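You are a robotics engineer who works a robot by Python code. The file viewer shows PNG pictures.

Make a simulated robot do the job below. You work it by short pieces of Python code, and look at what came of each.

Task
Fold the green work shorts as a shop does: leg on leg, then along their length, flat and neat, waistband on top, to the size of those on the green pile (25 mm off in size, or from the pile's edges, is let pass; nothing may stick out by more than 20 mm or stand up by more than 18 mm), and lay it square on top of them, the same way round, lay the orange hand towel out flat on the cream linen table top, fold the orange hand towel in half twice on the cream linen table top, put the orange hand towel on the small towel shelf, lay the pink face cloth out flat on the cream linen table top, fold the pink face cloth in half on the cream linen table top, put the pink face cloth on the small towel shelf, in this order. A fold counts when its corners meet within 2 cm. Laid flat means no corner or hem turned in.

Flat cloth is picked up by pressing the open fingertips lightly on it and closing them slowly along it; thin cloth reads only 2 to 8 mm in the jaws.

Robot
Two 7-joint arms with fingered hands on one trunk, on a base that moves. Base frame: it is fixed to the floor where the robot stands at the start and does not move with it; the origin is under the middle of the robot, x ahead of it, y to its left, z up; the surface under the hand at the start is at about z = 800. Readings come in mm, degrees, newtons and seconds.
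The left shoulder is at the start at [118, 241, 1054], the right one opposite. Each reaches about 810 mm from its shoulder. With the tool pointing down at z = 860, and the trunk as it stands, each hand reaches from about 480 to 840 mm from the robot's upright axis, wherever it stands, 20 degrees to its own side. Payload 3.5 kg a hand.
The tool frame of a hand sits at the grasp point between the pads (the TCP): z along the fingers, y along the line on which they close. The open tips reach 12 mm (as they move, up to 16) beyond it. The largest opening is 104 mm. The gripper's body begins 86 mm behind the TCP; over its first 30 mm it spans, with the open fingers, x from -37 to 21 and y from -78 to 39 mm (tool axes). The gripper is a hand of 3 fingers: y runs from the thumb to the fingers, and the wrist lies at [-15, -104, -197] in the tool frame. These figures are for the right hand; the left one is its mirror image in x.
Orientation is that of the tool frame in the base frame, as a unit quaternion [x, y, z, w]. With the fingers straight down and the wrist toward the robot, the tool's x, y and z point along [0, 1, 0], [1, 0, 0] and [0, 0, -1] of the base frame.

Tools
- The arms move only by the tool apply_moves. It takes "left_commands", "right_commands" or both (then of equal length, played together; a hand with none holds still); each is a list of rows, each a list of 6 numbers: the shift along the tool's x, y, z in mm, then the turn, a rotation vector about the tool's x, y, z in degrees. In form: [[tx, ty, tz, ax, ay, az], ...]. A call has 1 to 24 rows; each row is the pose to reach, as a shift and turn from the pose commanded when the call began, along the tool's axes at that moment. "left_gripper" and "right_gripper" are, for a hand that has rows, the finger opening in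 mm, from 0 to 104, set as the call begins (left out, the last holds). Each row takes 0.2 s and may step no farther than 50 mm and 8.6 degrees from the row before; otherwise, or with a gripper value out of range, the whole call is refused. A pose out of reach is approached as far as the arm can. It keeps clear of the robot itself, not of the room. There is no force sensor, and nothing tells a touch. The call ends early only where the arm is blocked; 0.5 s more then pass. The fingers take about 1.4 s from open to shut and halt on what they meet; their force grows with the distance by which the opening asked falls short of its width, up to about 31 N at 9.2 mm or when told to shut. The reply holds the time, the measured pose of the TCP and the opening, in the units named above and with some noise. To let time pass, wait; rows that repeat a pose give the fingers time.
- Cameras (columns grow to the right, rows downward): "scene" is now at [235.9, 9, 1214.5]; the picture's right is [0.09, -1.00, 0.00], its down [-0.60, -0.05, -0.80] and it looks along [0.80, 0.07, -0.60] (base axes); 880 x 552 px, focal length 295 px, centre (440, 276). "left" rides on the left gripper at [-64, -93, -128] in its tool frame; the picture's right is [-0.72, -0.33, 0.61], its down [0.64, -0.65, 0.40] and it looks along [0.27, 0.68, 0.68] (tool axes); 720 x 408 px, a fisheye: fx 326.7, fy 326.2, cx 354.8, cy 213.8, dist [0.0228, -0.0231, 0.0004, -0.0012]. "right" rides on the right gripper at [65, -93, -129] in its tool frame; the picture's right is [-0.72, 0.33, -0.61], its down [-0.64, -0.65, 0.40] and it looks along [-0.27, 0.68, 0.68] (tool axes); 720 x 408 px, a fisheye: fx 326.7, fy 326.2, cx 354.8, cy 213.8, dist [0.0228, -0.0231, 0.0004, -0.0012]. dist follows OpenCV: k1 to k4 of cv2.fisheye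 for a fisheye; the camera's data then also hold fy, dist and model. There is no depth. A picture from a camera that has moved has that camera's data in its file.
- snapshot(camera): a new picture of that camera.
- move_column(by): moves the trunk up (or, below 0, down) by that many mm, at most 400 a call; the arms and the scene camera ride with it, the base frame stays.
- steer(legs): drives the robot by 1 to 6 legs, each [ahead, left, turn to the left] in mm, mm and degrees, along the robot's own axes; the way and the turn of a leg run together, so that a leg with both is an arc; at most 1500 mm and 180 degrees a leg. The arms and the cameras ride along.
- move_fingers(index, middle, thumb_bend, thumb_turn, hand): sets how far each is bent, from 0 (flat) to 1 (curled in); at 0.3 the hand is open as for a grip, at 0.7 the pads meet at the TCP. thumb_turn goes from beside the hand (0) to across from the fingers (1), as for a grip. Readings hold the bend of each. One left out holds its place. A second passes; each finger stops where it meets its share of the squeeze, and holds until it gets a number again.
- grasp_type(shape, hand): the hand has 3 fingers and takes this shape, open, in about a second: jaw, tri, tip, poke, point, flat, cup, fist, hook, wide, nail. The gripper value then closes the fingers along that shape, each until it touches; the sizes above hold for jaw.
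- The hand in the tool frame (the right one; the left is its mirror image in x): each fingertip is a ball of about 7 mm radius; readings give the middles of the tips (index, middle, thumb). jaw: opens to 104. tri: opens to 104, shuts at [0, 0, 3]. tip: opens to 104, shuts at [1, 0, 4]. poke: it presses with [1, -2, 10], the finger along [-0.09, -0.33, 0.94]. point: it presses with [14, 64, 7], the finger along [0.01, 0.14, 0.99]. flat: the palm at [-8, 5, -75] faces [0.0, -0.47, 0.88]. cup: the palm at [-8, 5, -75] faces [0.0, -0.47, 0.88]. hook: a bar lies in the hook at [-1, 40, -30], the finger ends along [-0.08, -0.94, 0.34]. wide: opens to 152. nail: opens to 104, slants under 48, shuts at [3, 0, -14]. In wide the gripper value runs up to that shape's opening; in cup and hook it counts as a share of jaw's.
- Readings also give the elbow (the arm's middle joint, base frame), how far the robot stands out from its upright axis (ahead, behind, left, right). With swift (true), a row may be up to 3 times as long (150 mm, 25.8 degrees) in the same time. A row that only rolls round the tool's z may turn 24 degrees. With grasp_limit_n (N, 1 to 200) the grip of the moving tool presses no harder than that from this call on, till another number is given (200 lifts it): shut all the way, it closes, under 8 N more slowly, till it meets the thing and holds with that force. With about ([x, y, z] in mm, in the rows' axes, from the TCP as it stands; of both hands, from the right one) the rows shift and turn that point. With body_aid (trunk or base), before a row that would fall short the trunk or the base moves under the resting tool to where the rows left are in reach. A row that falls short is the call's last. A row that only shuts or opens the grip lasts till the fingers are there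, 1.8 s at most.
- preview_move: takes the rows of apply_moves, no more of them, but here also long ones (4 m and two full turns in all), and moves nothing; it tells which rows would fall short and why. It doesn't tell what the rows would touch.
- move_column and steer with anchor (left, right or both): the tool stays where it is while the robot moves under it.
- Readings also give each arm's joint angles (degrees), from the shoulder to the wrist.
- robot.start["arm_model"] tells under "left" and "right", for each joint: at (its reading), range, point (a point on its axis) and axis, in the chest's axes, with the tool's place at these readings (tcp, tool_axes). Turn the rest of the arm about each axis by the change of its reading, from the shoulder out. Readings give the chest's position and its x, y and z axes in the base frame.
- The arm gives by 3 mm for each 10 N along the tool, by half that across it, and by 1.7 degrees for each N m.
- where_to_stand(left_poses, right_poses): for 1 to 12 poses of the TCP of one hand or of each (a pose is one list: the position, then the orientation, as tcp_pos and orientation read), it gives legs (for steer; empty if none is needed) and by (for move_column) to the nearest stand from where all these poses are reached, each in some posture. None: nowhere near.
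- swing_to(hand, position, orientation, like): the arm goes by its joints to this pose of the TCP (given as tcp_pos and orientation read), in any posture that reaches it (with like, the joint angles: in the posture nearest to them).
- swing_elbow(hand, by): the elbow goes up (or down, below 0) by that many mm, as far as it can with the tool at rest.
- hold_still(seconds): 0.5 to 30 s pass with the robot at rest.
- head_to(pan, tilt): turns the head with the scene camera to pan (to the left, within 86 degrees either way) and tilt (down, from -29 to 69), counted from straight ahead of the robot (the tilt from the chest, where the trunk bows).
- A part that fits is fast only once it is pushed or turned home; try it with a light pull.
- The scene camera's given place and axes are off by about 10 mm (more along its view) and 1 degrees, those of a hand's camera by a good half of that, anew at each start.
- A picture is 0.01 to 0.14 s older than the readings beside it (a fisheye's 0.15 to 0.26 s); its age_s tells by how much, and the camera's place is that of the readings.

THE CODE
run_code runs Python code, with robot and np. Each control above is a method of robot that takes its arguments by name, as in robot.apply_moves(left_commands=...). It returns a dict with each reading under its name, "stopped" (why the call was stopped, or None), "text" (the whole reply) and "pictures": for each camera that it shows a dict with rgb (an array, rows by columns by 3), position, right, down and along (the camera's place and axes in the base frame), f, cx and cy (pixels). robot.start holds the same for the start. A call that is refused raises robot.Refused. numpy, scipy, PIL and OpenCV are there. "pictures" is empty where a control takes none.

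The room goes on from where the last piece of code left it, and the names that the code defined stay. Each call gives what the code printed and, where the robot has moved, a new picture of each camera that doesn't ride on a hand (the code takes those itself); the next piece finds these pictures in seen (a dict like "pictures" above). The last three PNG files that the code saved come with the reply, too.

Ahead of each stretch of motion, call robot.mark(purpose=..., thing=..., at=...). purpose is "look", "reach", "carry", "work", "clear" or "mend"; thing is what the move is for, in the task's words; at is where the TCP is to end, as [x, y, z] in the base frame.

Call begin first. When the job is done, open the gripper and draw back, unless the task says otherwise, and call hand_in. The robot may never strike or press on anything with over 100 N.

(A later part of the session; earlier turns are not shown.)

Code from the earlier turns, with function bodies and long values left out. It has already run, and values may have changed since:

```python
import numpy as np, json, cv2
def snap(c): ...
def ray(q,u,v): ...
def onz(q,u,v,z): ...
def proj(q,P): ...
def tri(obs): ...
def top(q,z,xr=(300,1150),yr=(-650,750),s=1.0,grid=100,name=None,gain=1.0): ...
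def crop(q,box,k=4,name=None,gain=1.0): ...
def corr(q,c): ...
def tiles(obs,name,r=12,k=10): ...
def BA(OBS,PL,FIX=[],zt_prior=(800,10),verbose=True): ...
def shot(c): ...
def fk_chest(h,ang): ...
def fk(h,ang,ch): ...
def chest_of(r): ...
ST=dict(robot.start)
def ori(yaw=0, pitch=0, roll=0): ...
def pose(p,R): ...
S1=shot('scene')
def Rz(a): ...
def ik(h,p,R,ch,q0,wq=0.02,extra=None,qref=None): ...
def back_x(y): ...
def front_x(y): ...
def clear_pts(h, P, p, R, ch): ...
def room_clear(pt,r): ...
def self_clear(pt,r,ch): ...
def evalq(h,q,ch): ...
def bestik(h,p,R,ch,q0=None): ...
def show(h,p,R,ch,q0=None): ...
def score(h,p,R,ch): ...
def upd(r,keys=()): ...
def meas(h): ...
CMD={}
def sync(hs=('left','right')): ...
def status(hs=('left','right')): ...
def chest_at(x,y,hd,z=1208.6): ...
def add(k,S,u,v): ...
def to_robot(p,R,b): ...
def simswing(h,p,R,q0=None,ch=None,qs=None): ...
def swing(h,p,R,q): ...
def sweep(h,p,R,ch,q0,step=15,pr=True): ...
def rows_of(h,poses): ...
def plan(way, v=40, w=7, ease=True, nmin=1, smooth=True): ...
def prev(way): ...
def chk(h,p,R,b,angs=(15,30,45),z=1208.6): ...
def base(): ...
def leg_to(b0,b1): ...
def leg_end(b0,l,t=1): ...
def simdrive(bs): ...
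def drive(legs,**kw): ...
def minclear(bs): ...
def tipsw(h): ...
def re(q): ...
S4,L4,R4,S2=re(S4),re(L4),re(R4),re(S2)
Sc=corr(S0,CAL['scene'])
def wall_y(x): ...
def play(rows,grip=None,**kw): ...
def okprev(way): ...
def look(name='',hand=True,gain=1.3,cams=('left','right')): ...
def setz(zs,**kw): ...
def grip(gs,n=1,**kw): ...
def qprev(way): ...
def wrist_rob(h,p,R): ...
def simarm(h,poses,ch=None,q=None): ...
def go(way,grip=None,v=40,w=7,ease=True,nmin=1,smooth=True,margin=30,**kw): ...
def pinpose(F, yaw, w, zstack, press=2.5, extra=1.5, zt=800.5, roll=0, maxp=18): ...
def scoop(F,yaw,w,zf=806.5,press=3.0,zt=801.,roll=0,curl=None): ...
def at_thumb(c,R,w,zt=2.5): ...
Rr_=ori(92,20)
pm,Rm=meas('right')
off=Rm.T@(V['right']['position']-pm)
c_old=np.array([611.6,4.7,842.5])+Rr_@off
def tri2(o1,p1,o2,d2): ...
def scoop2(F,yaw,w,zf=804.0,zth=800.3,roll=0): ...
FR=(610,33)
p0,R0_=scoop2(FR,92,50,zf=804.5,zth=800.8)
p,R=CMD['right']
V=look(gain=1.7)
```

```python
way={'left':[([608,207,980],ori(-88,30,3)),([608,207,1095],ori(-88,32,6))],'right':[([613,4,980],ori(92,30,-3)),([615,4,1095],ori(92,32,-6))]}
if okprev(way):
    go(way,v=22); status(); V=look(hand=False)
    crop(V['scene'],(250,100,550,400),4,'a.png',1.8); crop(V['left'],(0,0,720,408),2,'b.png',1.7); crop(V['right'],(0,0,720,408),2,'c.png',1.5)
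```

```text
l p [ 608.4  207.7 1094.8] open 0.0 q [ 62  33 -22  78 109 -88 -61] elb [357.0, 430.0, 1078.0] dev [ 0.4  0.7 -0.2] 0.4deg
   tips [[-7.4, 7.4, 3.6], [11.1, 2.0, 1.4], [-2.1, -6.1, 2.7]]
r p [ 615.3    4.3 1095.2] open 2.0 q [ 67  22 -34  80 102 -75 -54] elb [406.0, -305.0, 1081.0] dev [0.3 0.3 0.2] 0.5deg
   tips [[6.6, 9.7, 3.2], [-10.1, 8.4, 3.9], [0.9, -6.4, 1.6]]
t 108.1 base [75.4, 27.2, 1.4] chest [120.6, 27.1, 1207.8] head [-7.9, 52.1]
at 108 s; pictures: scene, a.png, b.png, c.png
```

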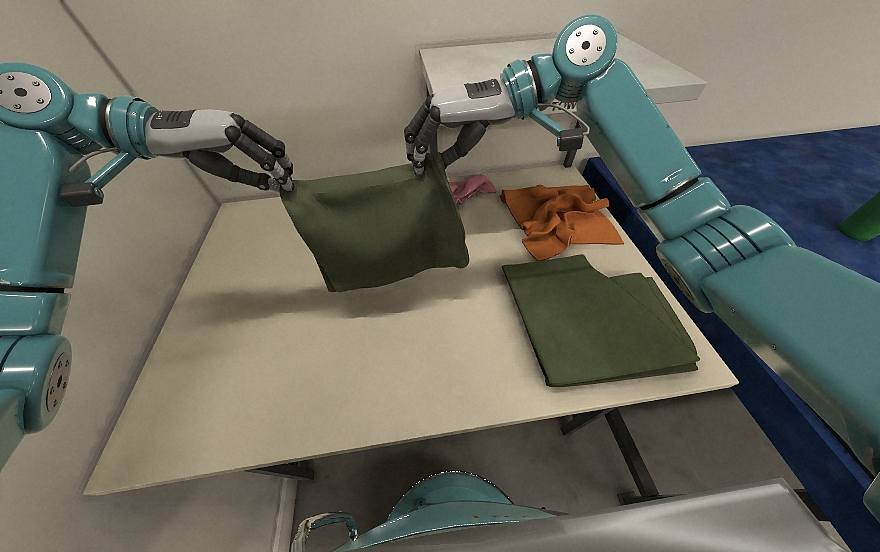

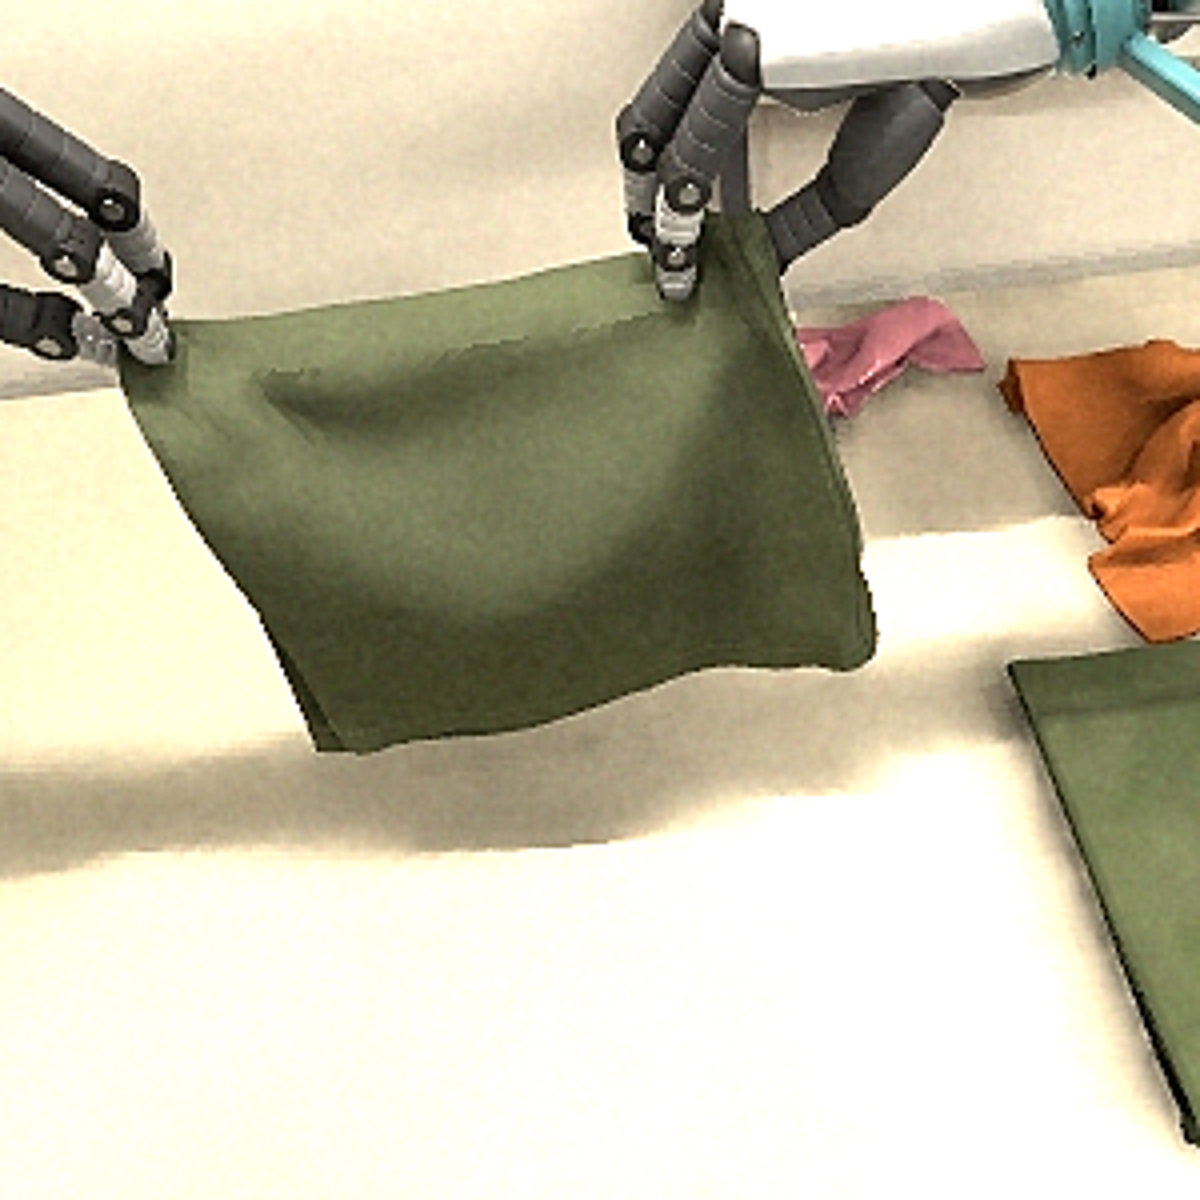

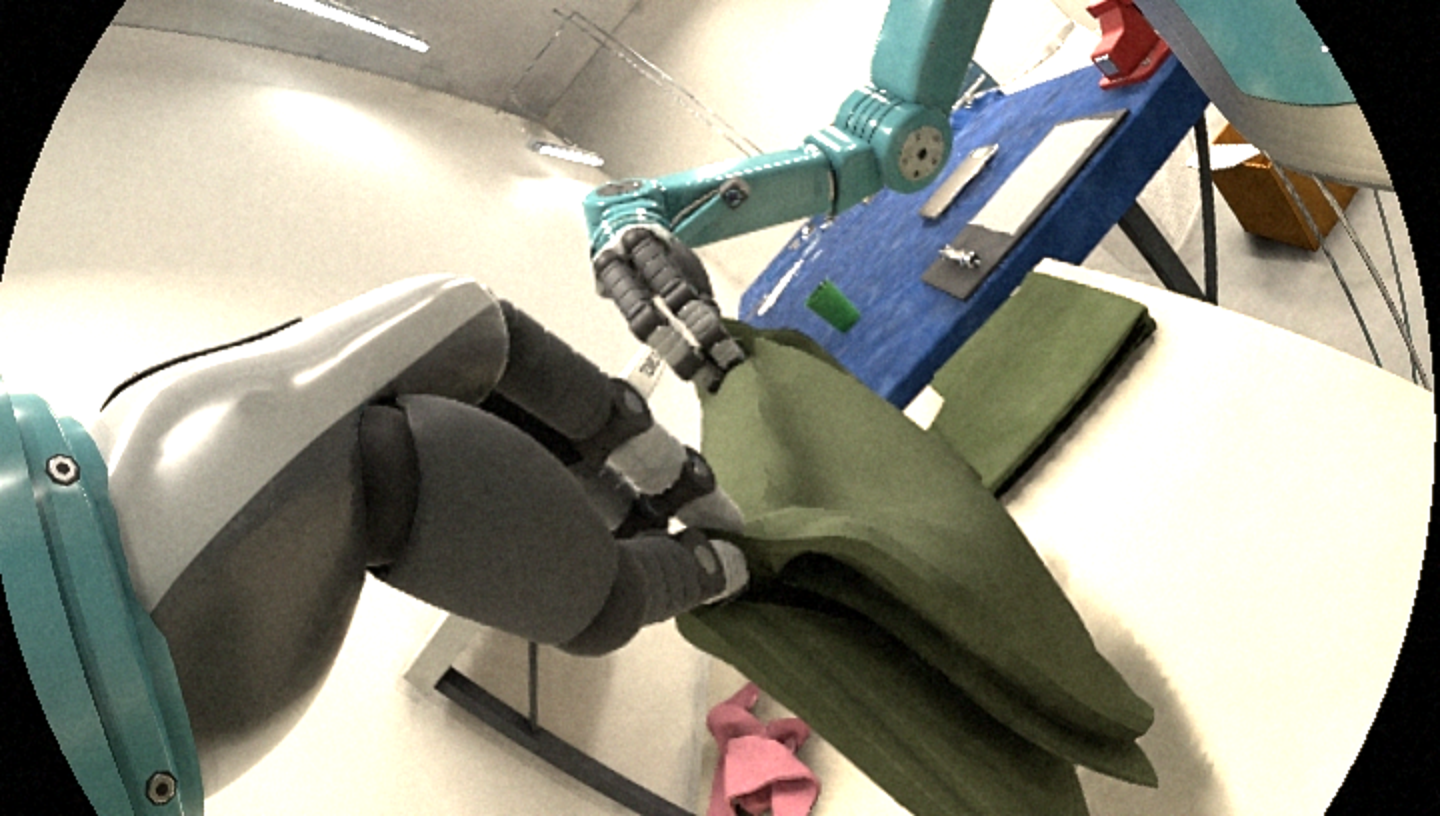

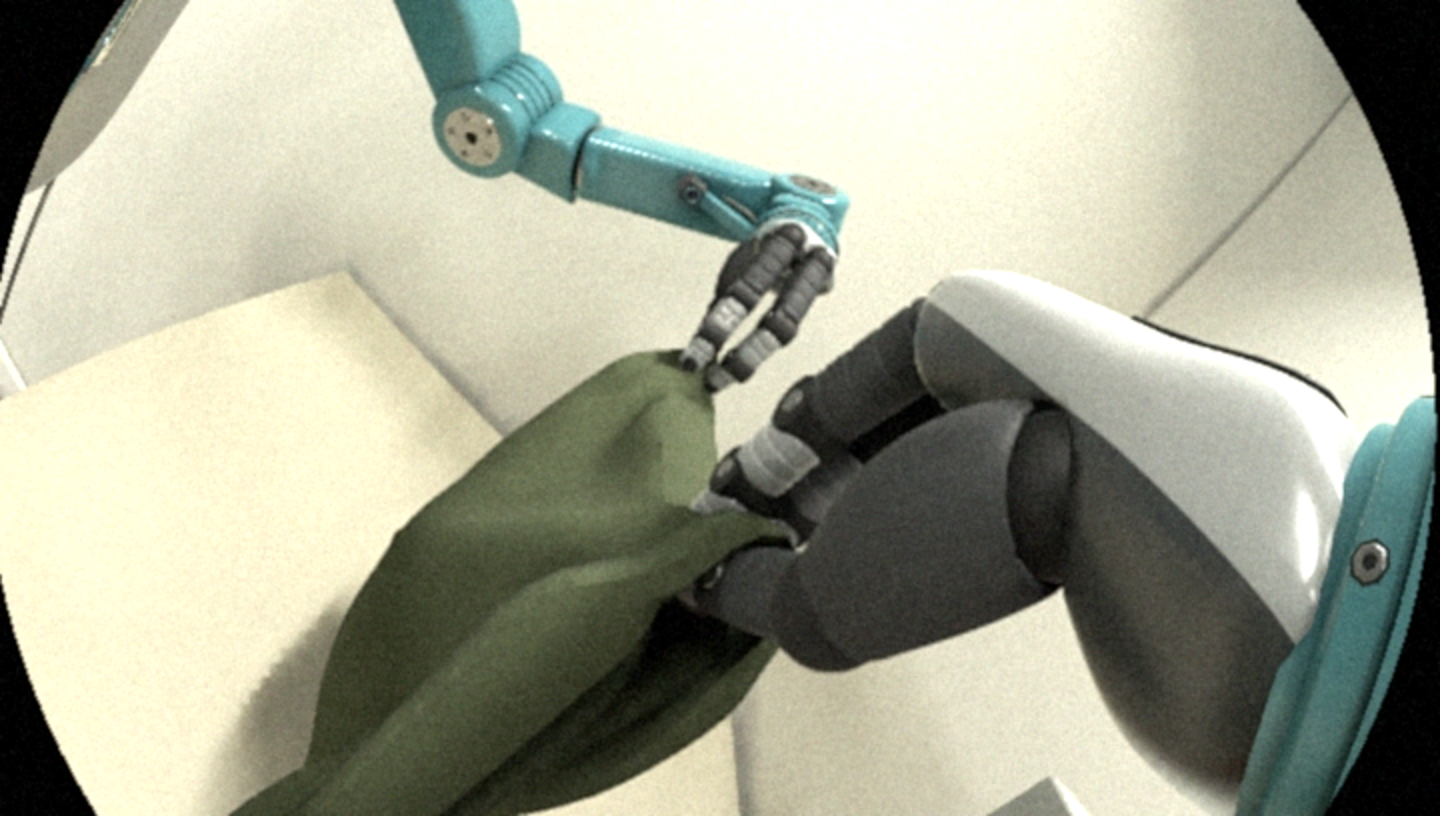

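```python
robot.mark(purpose='carry',thing='green work shorts to the green pile',at=[376,-405,850])
way={'left':[([608,209,1118],ori(-88,46,6))],'right':[([615,-2,1118],ori(92,48,-6))]}
if okprev(way):
    go(way,v=10,w=4); status(); V=look(hand=False)
    crop(V['scene'],(250,100,550,400),4,'a.png',1.8); crop(V['left'],(0,0,720,408),2,'b.png',1.7); crop(V['right'],(0,0,720,408),2,'c.png',1.5)
```

```text
l p [ 607.9  209.8 1117.6] open 0.0 q [ 59  31 -15  73 117 -88 -66] elb [354.0, 421.0, 1064.0] dev [-0.1  0.8 -0.4] 0.2deg
   tips [[-7.4, 7.4, 3.6], [11.1, 2.0, 1.4], [-2.1, -6.1, 2.7]]
r p [ 615.2   -1.9 1117.4] open 2.0 q [ 60  21 -26  78 113 -73 -63] elb [392.0, -303.0, 1055.0] dev [ 0.2  0.1 -0.6] 0.2deg
   tips [[6.6, 9.7, 3.2], [-10.1, 8.4, 3.9], [0.9, -6.4, 1.6]]
t 110.1 base [75.4, 27.2, 1.4] chest [120.2, 27.2, 1208.9] head [-7.9, 52.1]
at 110 s; pictures: scene, a.png, b.png, c.png
```

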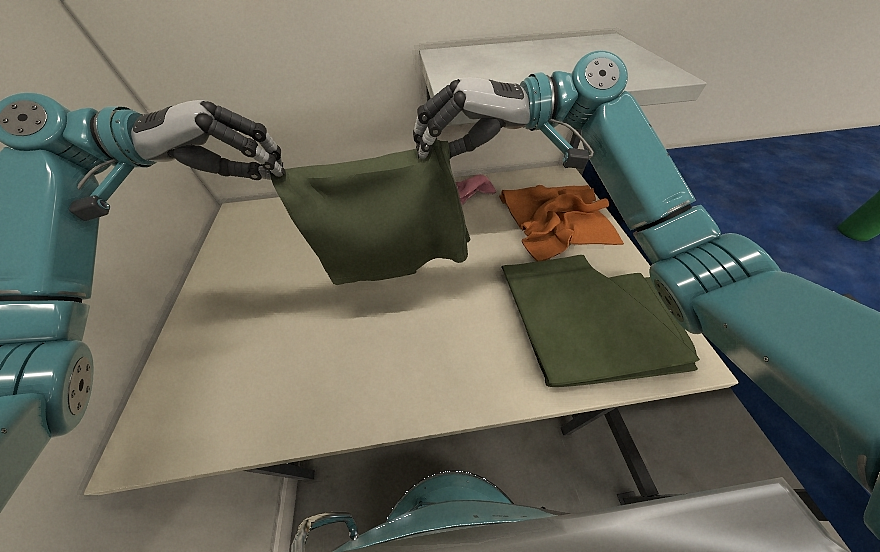

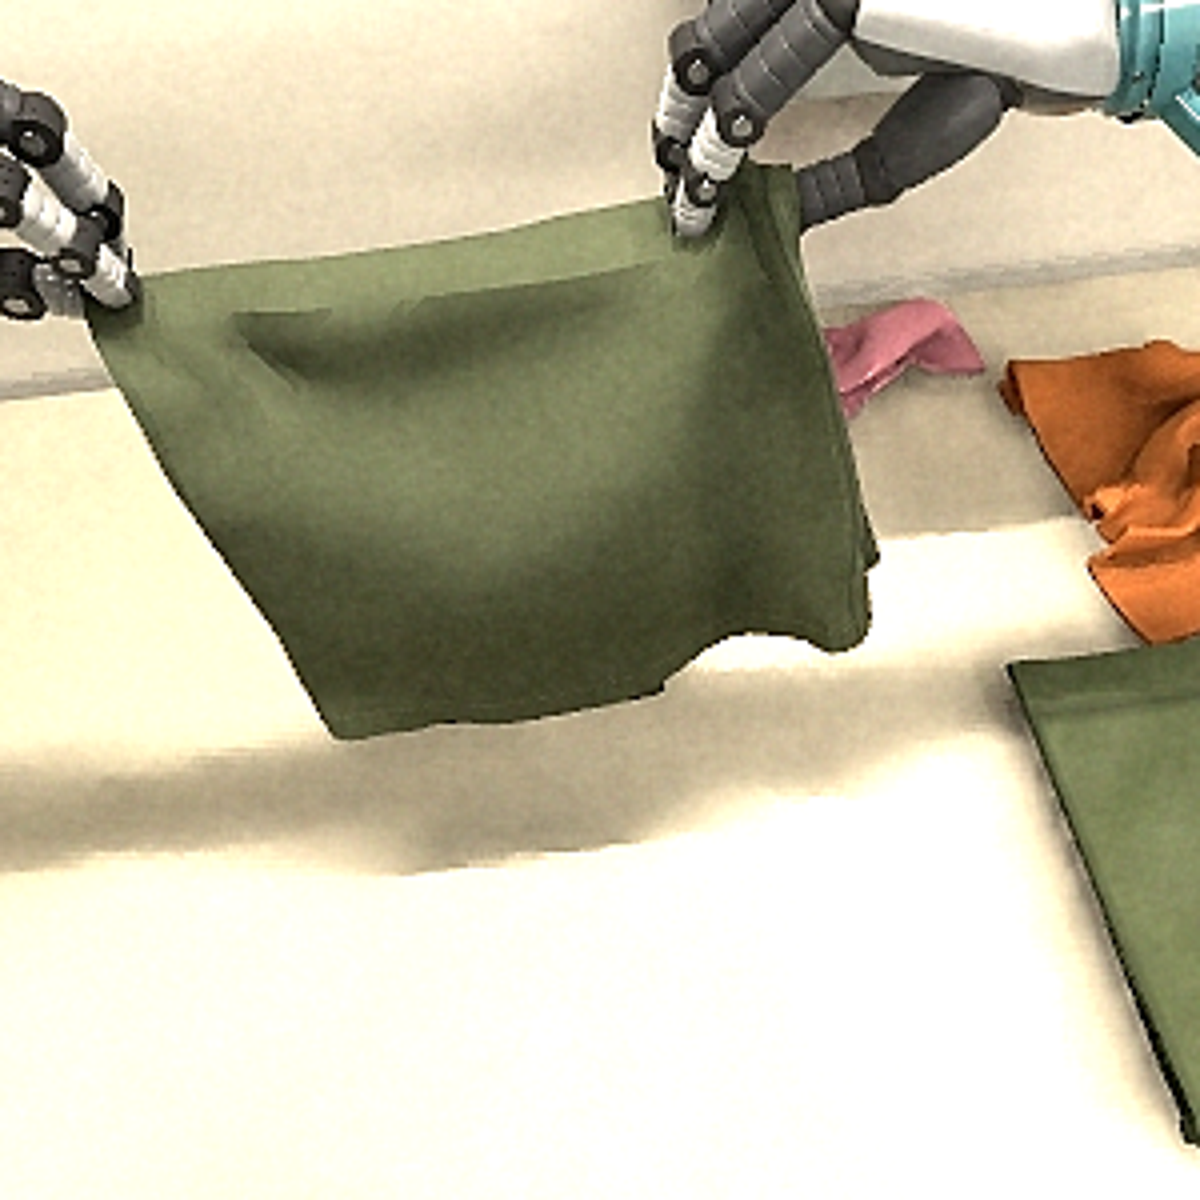

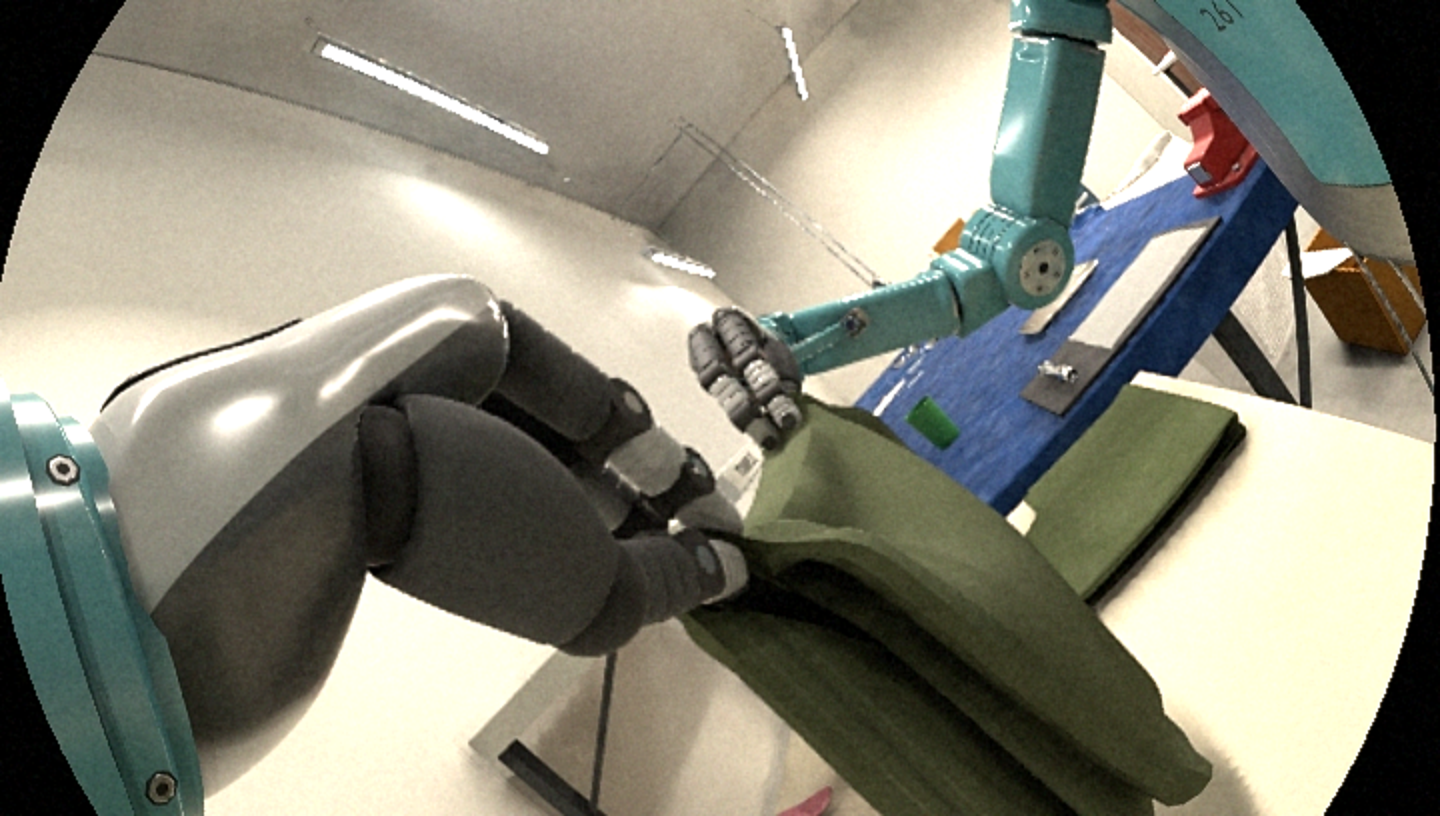

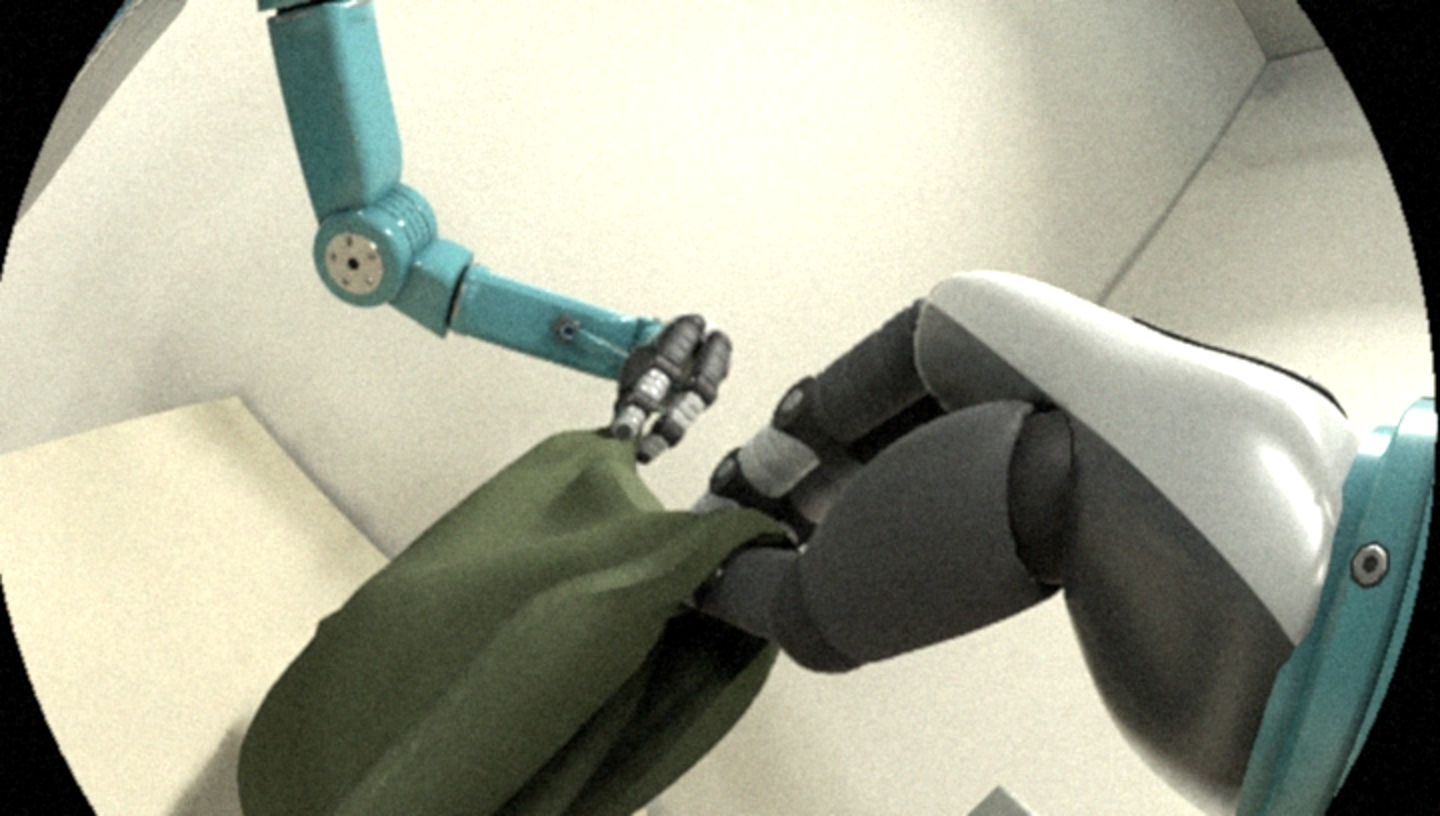

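```python
print('hem inner',tri([(V['left'],1205/2,772/2),(V['scene'],334,284.5)]))
print([onz(V['scene'],250+u/4,100+v/4,912).round().tolist() for u,v in [(335,738),(500,722),(740,632),(840,650),(868,620),(878,560)]], onz(V['scene'],250+662/4,100+690/4,852).round())
print('blue corner',tri([(Sc,1335/2,450/2),(S2,1128/2,290/2),(V['scene'],587,157)]),'mat',tri([(re(S1),1546/2,513/2),(S2,1369/2,558/2)]))
print('pile',[onz(V['scene'],u,v,824).round().tolist() for u,v in [(502,265),(584,255),(548,384),(698,361),(641,273)]])
```

```text
hem inner (array([557.7716424 , 183.94185779, 919.43421848]), [np.float64(2.290545866216322), np.float64(2.290545866216177)])
[[561.0, 188.0, 912.0], [560.0, 114.0, 912.0], [599.0, -0.0, 912.0], [581.0, -46.0, 912.0], [598.0, -62.0, 912.0], [637.0, -73.0, 912.0]] [617.  42. 852.]
blue corner (array([1062.01093625, -545.33994175,  796.88237673]), [np.float64(3.292524072530735), np.float64(1.0242090886802888), np.float64(4.177661561462514)]) mat (array([ 461.26785939, -567.76821875,  813.75445305]), [np.float64(1.3095123254459688), np.float64(1.3095123254460774)])
pile [[634.0, -151.0, 824.0], [637.0, -342.0, 824.0], [367.0, -165.0, 824.0], [374.0, -437.0, 824.0], [571.0, -441.0, 824.0]]
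at 110 s; pictures: none, as the robot has not moved
```

```python
print('vise',onz(V['left'],1205/2,190/2,810).round(),'cup',onz(V['left'],950/2,440/2,800).round())
B3=(45,-290,1.4); b0=base()
def rideto(p,R,b0,b1):
    a,Ra=to_robot(p,R,b0); return Rz(b1[2])@a+np.array([b1[0],b1[1],0]),Rz(b1[2])@Ra
def lay_way(pts):
    L=[];Rr=[]
    for x,z,dy,pit,phi in pts:
        L.append(([x,-188+dy,z],ori(-88,pit,phi))); Rr.append(([x+7,-400+dy,z],ori(92,pit,-phi)))
    return {'left':L,'right':Rr}
LAY=[(625,1118,14,45,22),(650,1085,15,44,30),(612,1023,13,43,33),(490,925,6,42,35),(372,849,0,40,35)]
sav=dict(CMD)
for h in CMD: CMD[h]=rideto(*sav[h],b0,B3)
rows=plan(lay_way(LAY),v=22,w=5); CMD.update(sav)
for h in rows:
    m,q,E=simarm(h,rows[h],chest_at(*B3)); print(h,{k:int(v) for k,v in m.items()},q.round(),E.round())
legs=simdrive([B3])
```

```text
vise [ -80. -793.  810.] cup [  627. -1085.   800.]
left {'wall': 430, 'back': 345, 'table': 26, 'shelf': 60, 'self': 147, 'lim': 28} [  -8.   30.  -10.  114.  102.  -63. -118.] [ 61.  95. 943.]
right {'wall': 967, 'back': 343, 'table': 26, 'shelf': 60, 'self': 153, 'lim': 32} [  -7.   35.  -11.  112.  109.  -63. -122.] [  88. -699.  957.]
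[[ -38. -316.    0.]] {'lwall': 113, 'lshelf': 92, 'rshelf': 60}
at 110 s; pictures: none, as the robot has not moved
```

```python
drive(legs); status()
way=lay_way(LAY[:1])
if okprev(way):
    go(way,v=20,w=4); status(); V=look(hand=False)
    crop(V['scene'],(300,100,640,400),4,'a.png',1.8); crop(V['left'],(0,0,720,408),2,'b.png',1.7); crop(V['right'],(0,0,720,408),2,'c.png',1.5)
```

```text
l p [ 577.8 -104.7 1117.8] open 0.0 q [ 59  31 -15  73 117 -88 -66] elb [324.0, 107.0, 1065.0] dev [0. 0. 0.] 0.0deg
   tips [[-7.4, 7.4, 3.6], [11.1, 2.0, 1.4], [-2.1, -6.1, 2.7]]
r p [ 584.4 -316.  1117.8] open 2.0 q [ 60  21 -26  78 113 -73 -63] elb [361.0, -616.0, 1055.0] dev [0. 0. 0.] 0.0deg
   tips [[6.6, 9.7, 3.2], [-10.1, 8.4, 3.9], [0.9, -6.4, 1.6]]
t 113.0 base [43.4, -284.6, 1.1] chest [89.4, -286.3, 1208.9] head [-7.9, 52.1]
l p [ 624.4 -173.8 1117.5] open 0.0 q [ 63  21 -18  69 108 -82 -81] elb [352.0, 61.0, 1069.0] dev [-0.6  0.2 -0.5] 0.3deg
   tips [[-6.4, 6.9, 3.2], [11.1, 2.0, 1.4], [-2.1, -6.1, 2.7]]
r p [ 631.7 -386.  1117.8] open 2.0 q [ 66  23 -22  65 113 -83 -84] elb [369.0, -631.0, 1082.0] dev [-0.3  0.  -0.2] 0.2deg
   tips [[6.6, 9.7, 3.2], [-10.1, 8.4, 3.9], [1.5, -5.7, 1.6]]
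t 115.3 base [43.4, -285.1, 1.1] chest [89.3, -286.5, 1208.9] head [-7.9, 52.1]
at 116 s; pictures: scene, a.png, b.png, c.png
```

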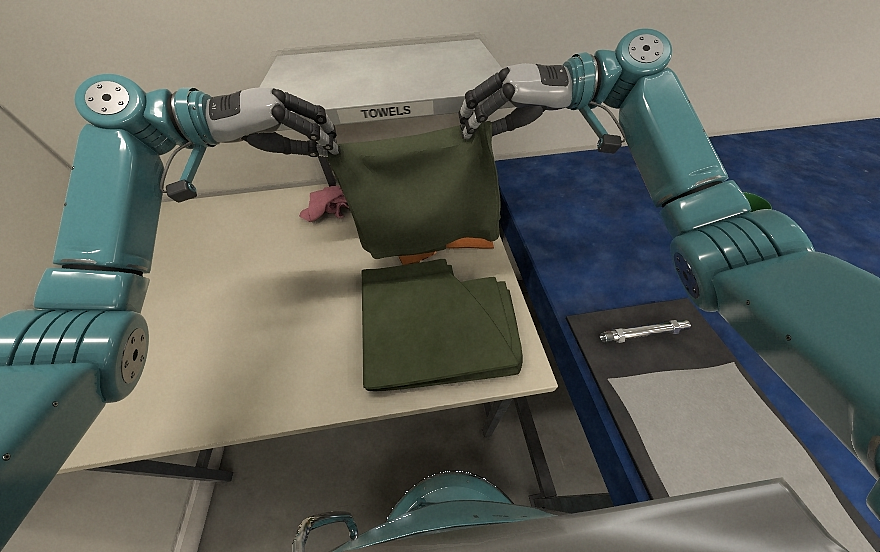

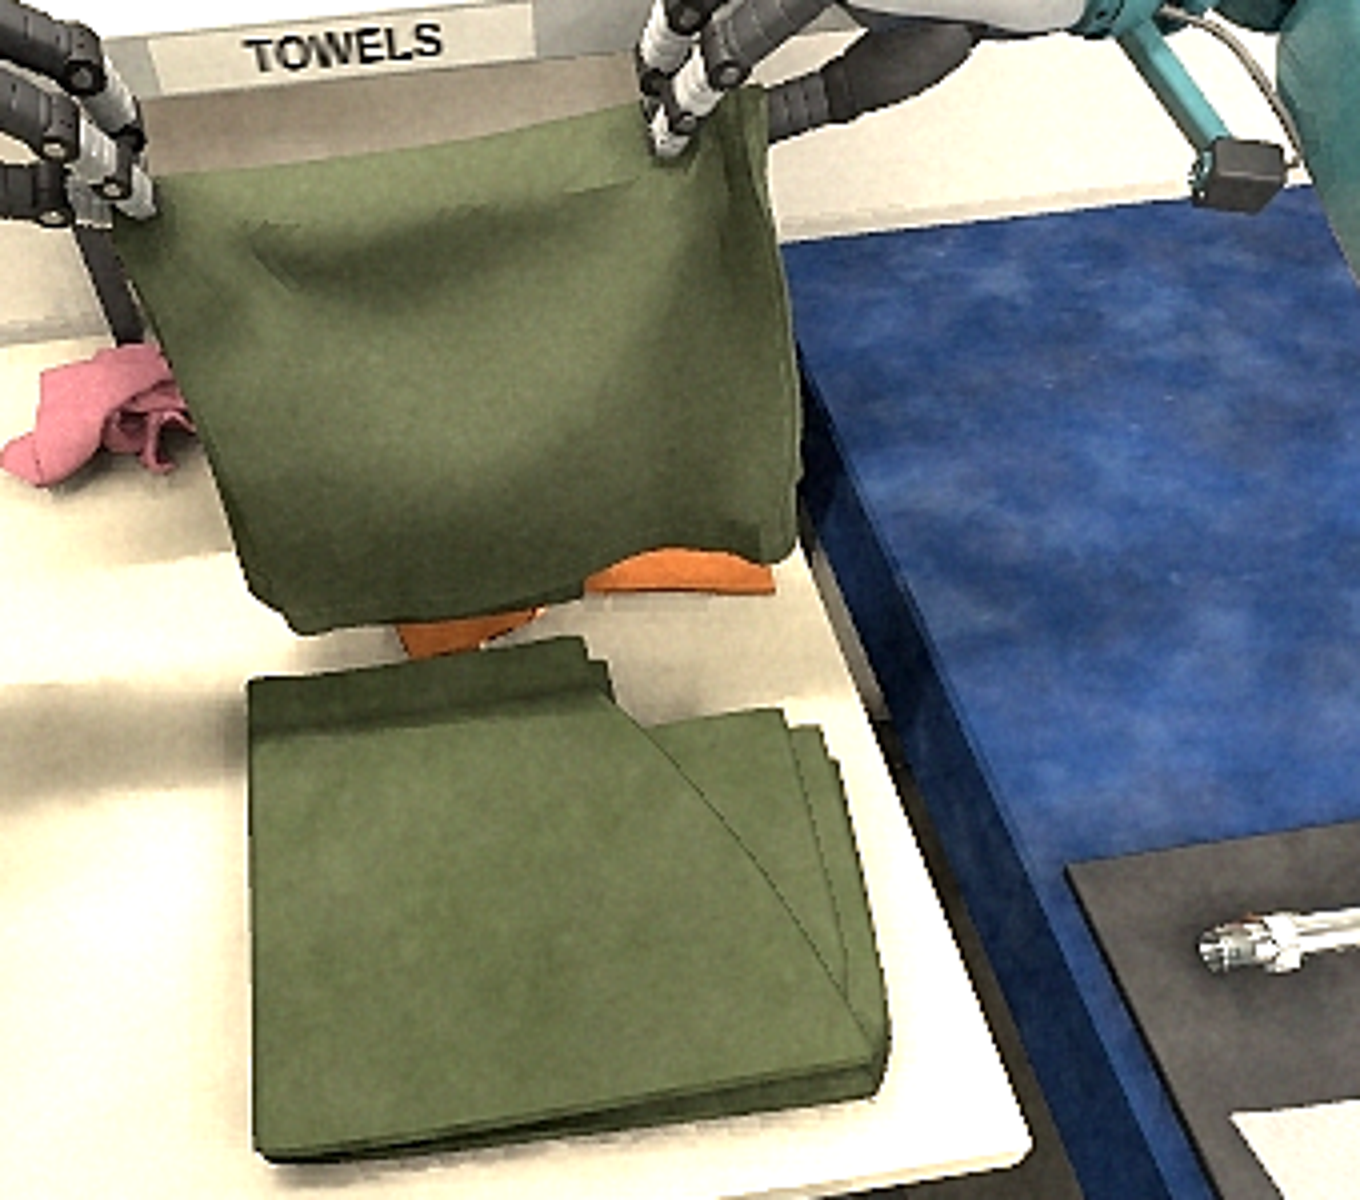

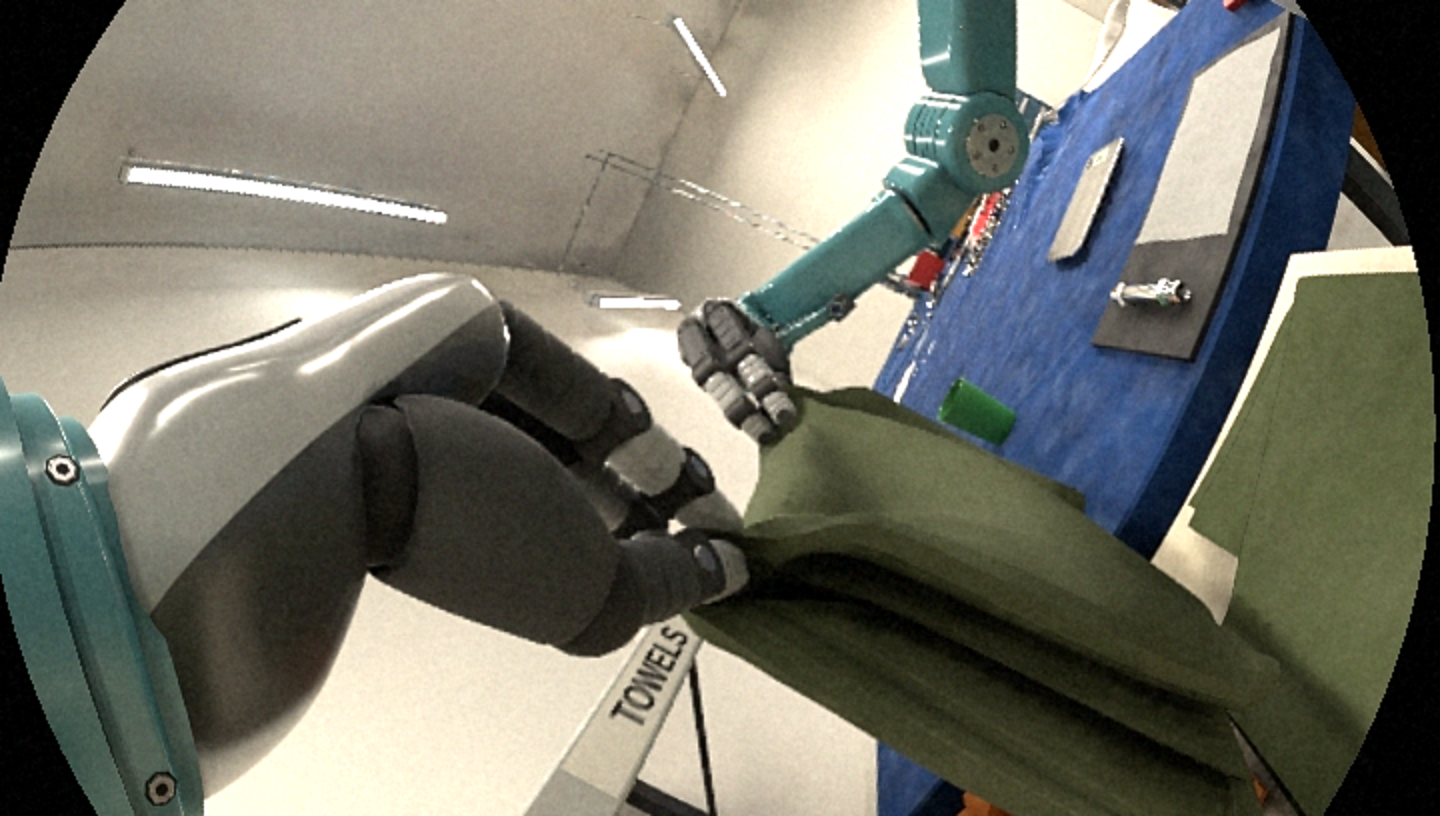

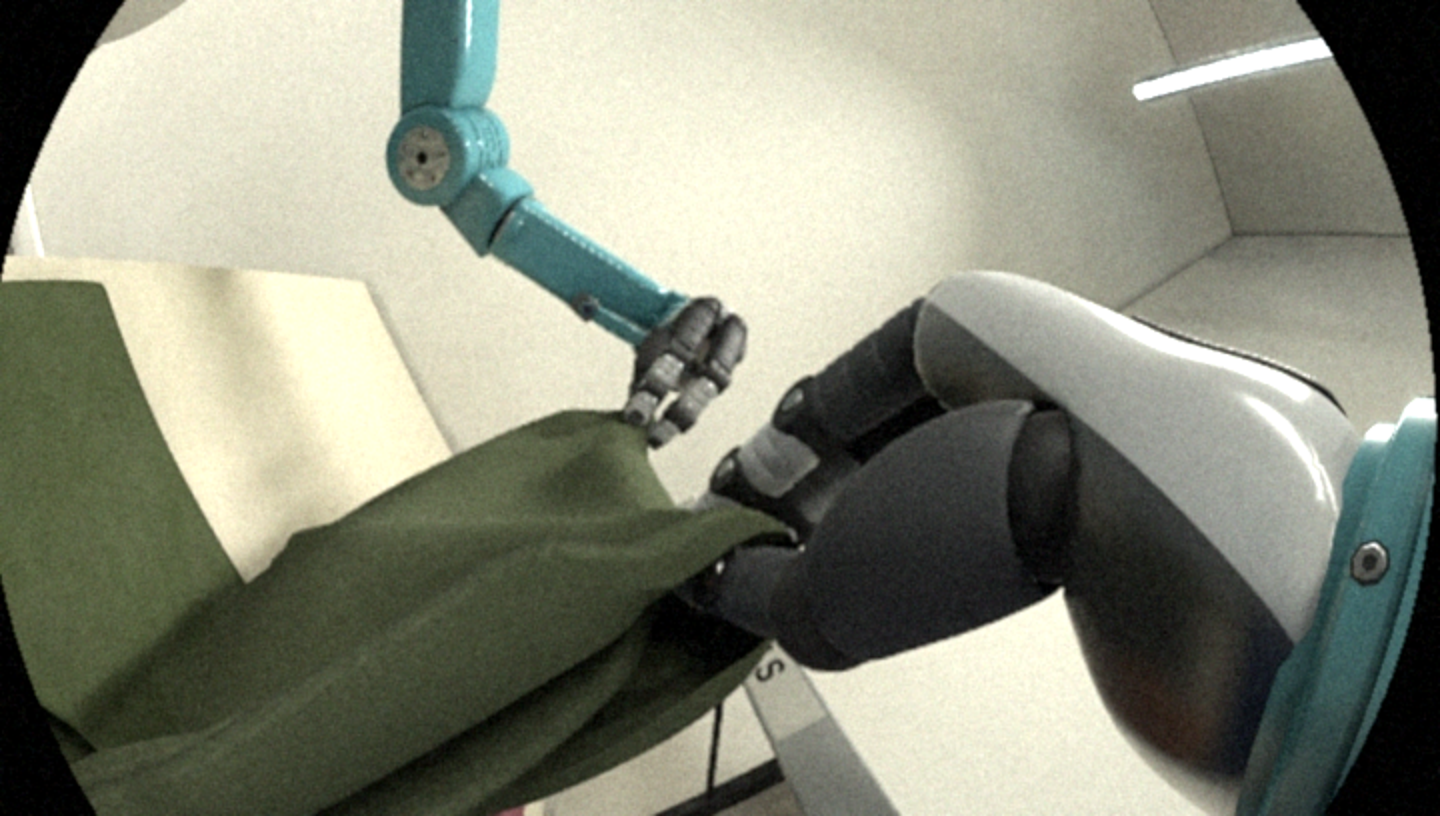

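```python
print([onz(V['scene'],300+u/4,100+v/4,917).round().tolist() for u,v in [(300,634),(440,622),(680,548),(780,563)]], onz(V['scene'],300+580/4,100+598/4,850).round())
way=lay_way([(650,1088,14,44,28),(620,1035,13,43,32)])
if okprev(way):
    go(way,v=18,w=4); status(); V=look(hand=False)
    crop(V['scene'],(300,100,640,400),4,'a.png',1.8); crop(V['left'],(0,0,720,408),2,'b.png',1.7); crop(V['right'],(0,0,720,408),2,'c.png',1.5)
```

```text
[[578.0, -201.0, 917.0], [576.0, -268.0, 917.0], [609.0, -389.0, 917.0], [592.0, -436.0, 917.0]] [ 644. -342.  850.]
l p [ 619.4 -174.8 1035. ] open 0.0 q [ 51  21 -17  74 105 -79 -97] elb [319.0, 61.0, 1022.0] dev [-0.6  0.2  0. ] 0.5deg
   tips [[-6.4, 6.9, 3.2], [11.1, 2.0, 1.4], [-2.1, -6.1, 2.7]]
r p [ 626.4 -386.8 1034.8] open 2.0 q [  54   24  -22   70  111  -79 -101] elb [339.0, -637.0, 1037.0] dev [-0.6  0.2 -0.2] 0.2deg
   tips [[6.6, 9.7, 3.2], [-9.8, 9.2, 4.0], [1.5, -5.7, 1.6]]
t 118.0 base [43.4, -285.1, 1.1] chest [89.3, -286.5, 1209.2] head [-7.9, 52.1]
at 118 s; pictures: scene, a.png, b.png, c.png
```

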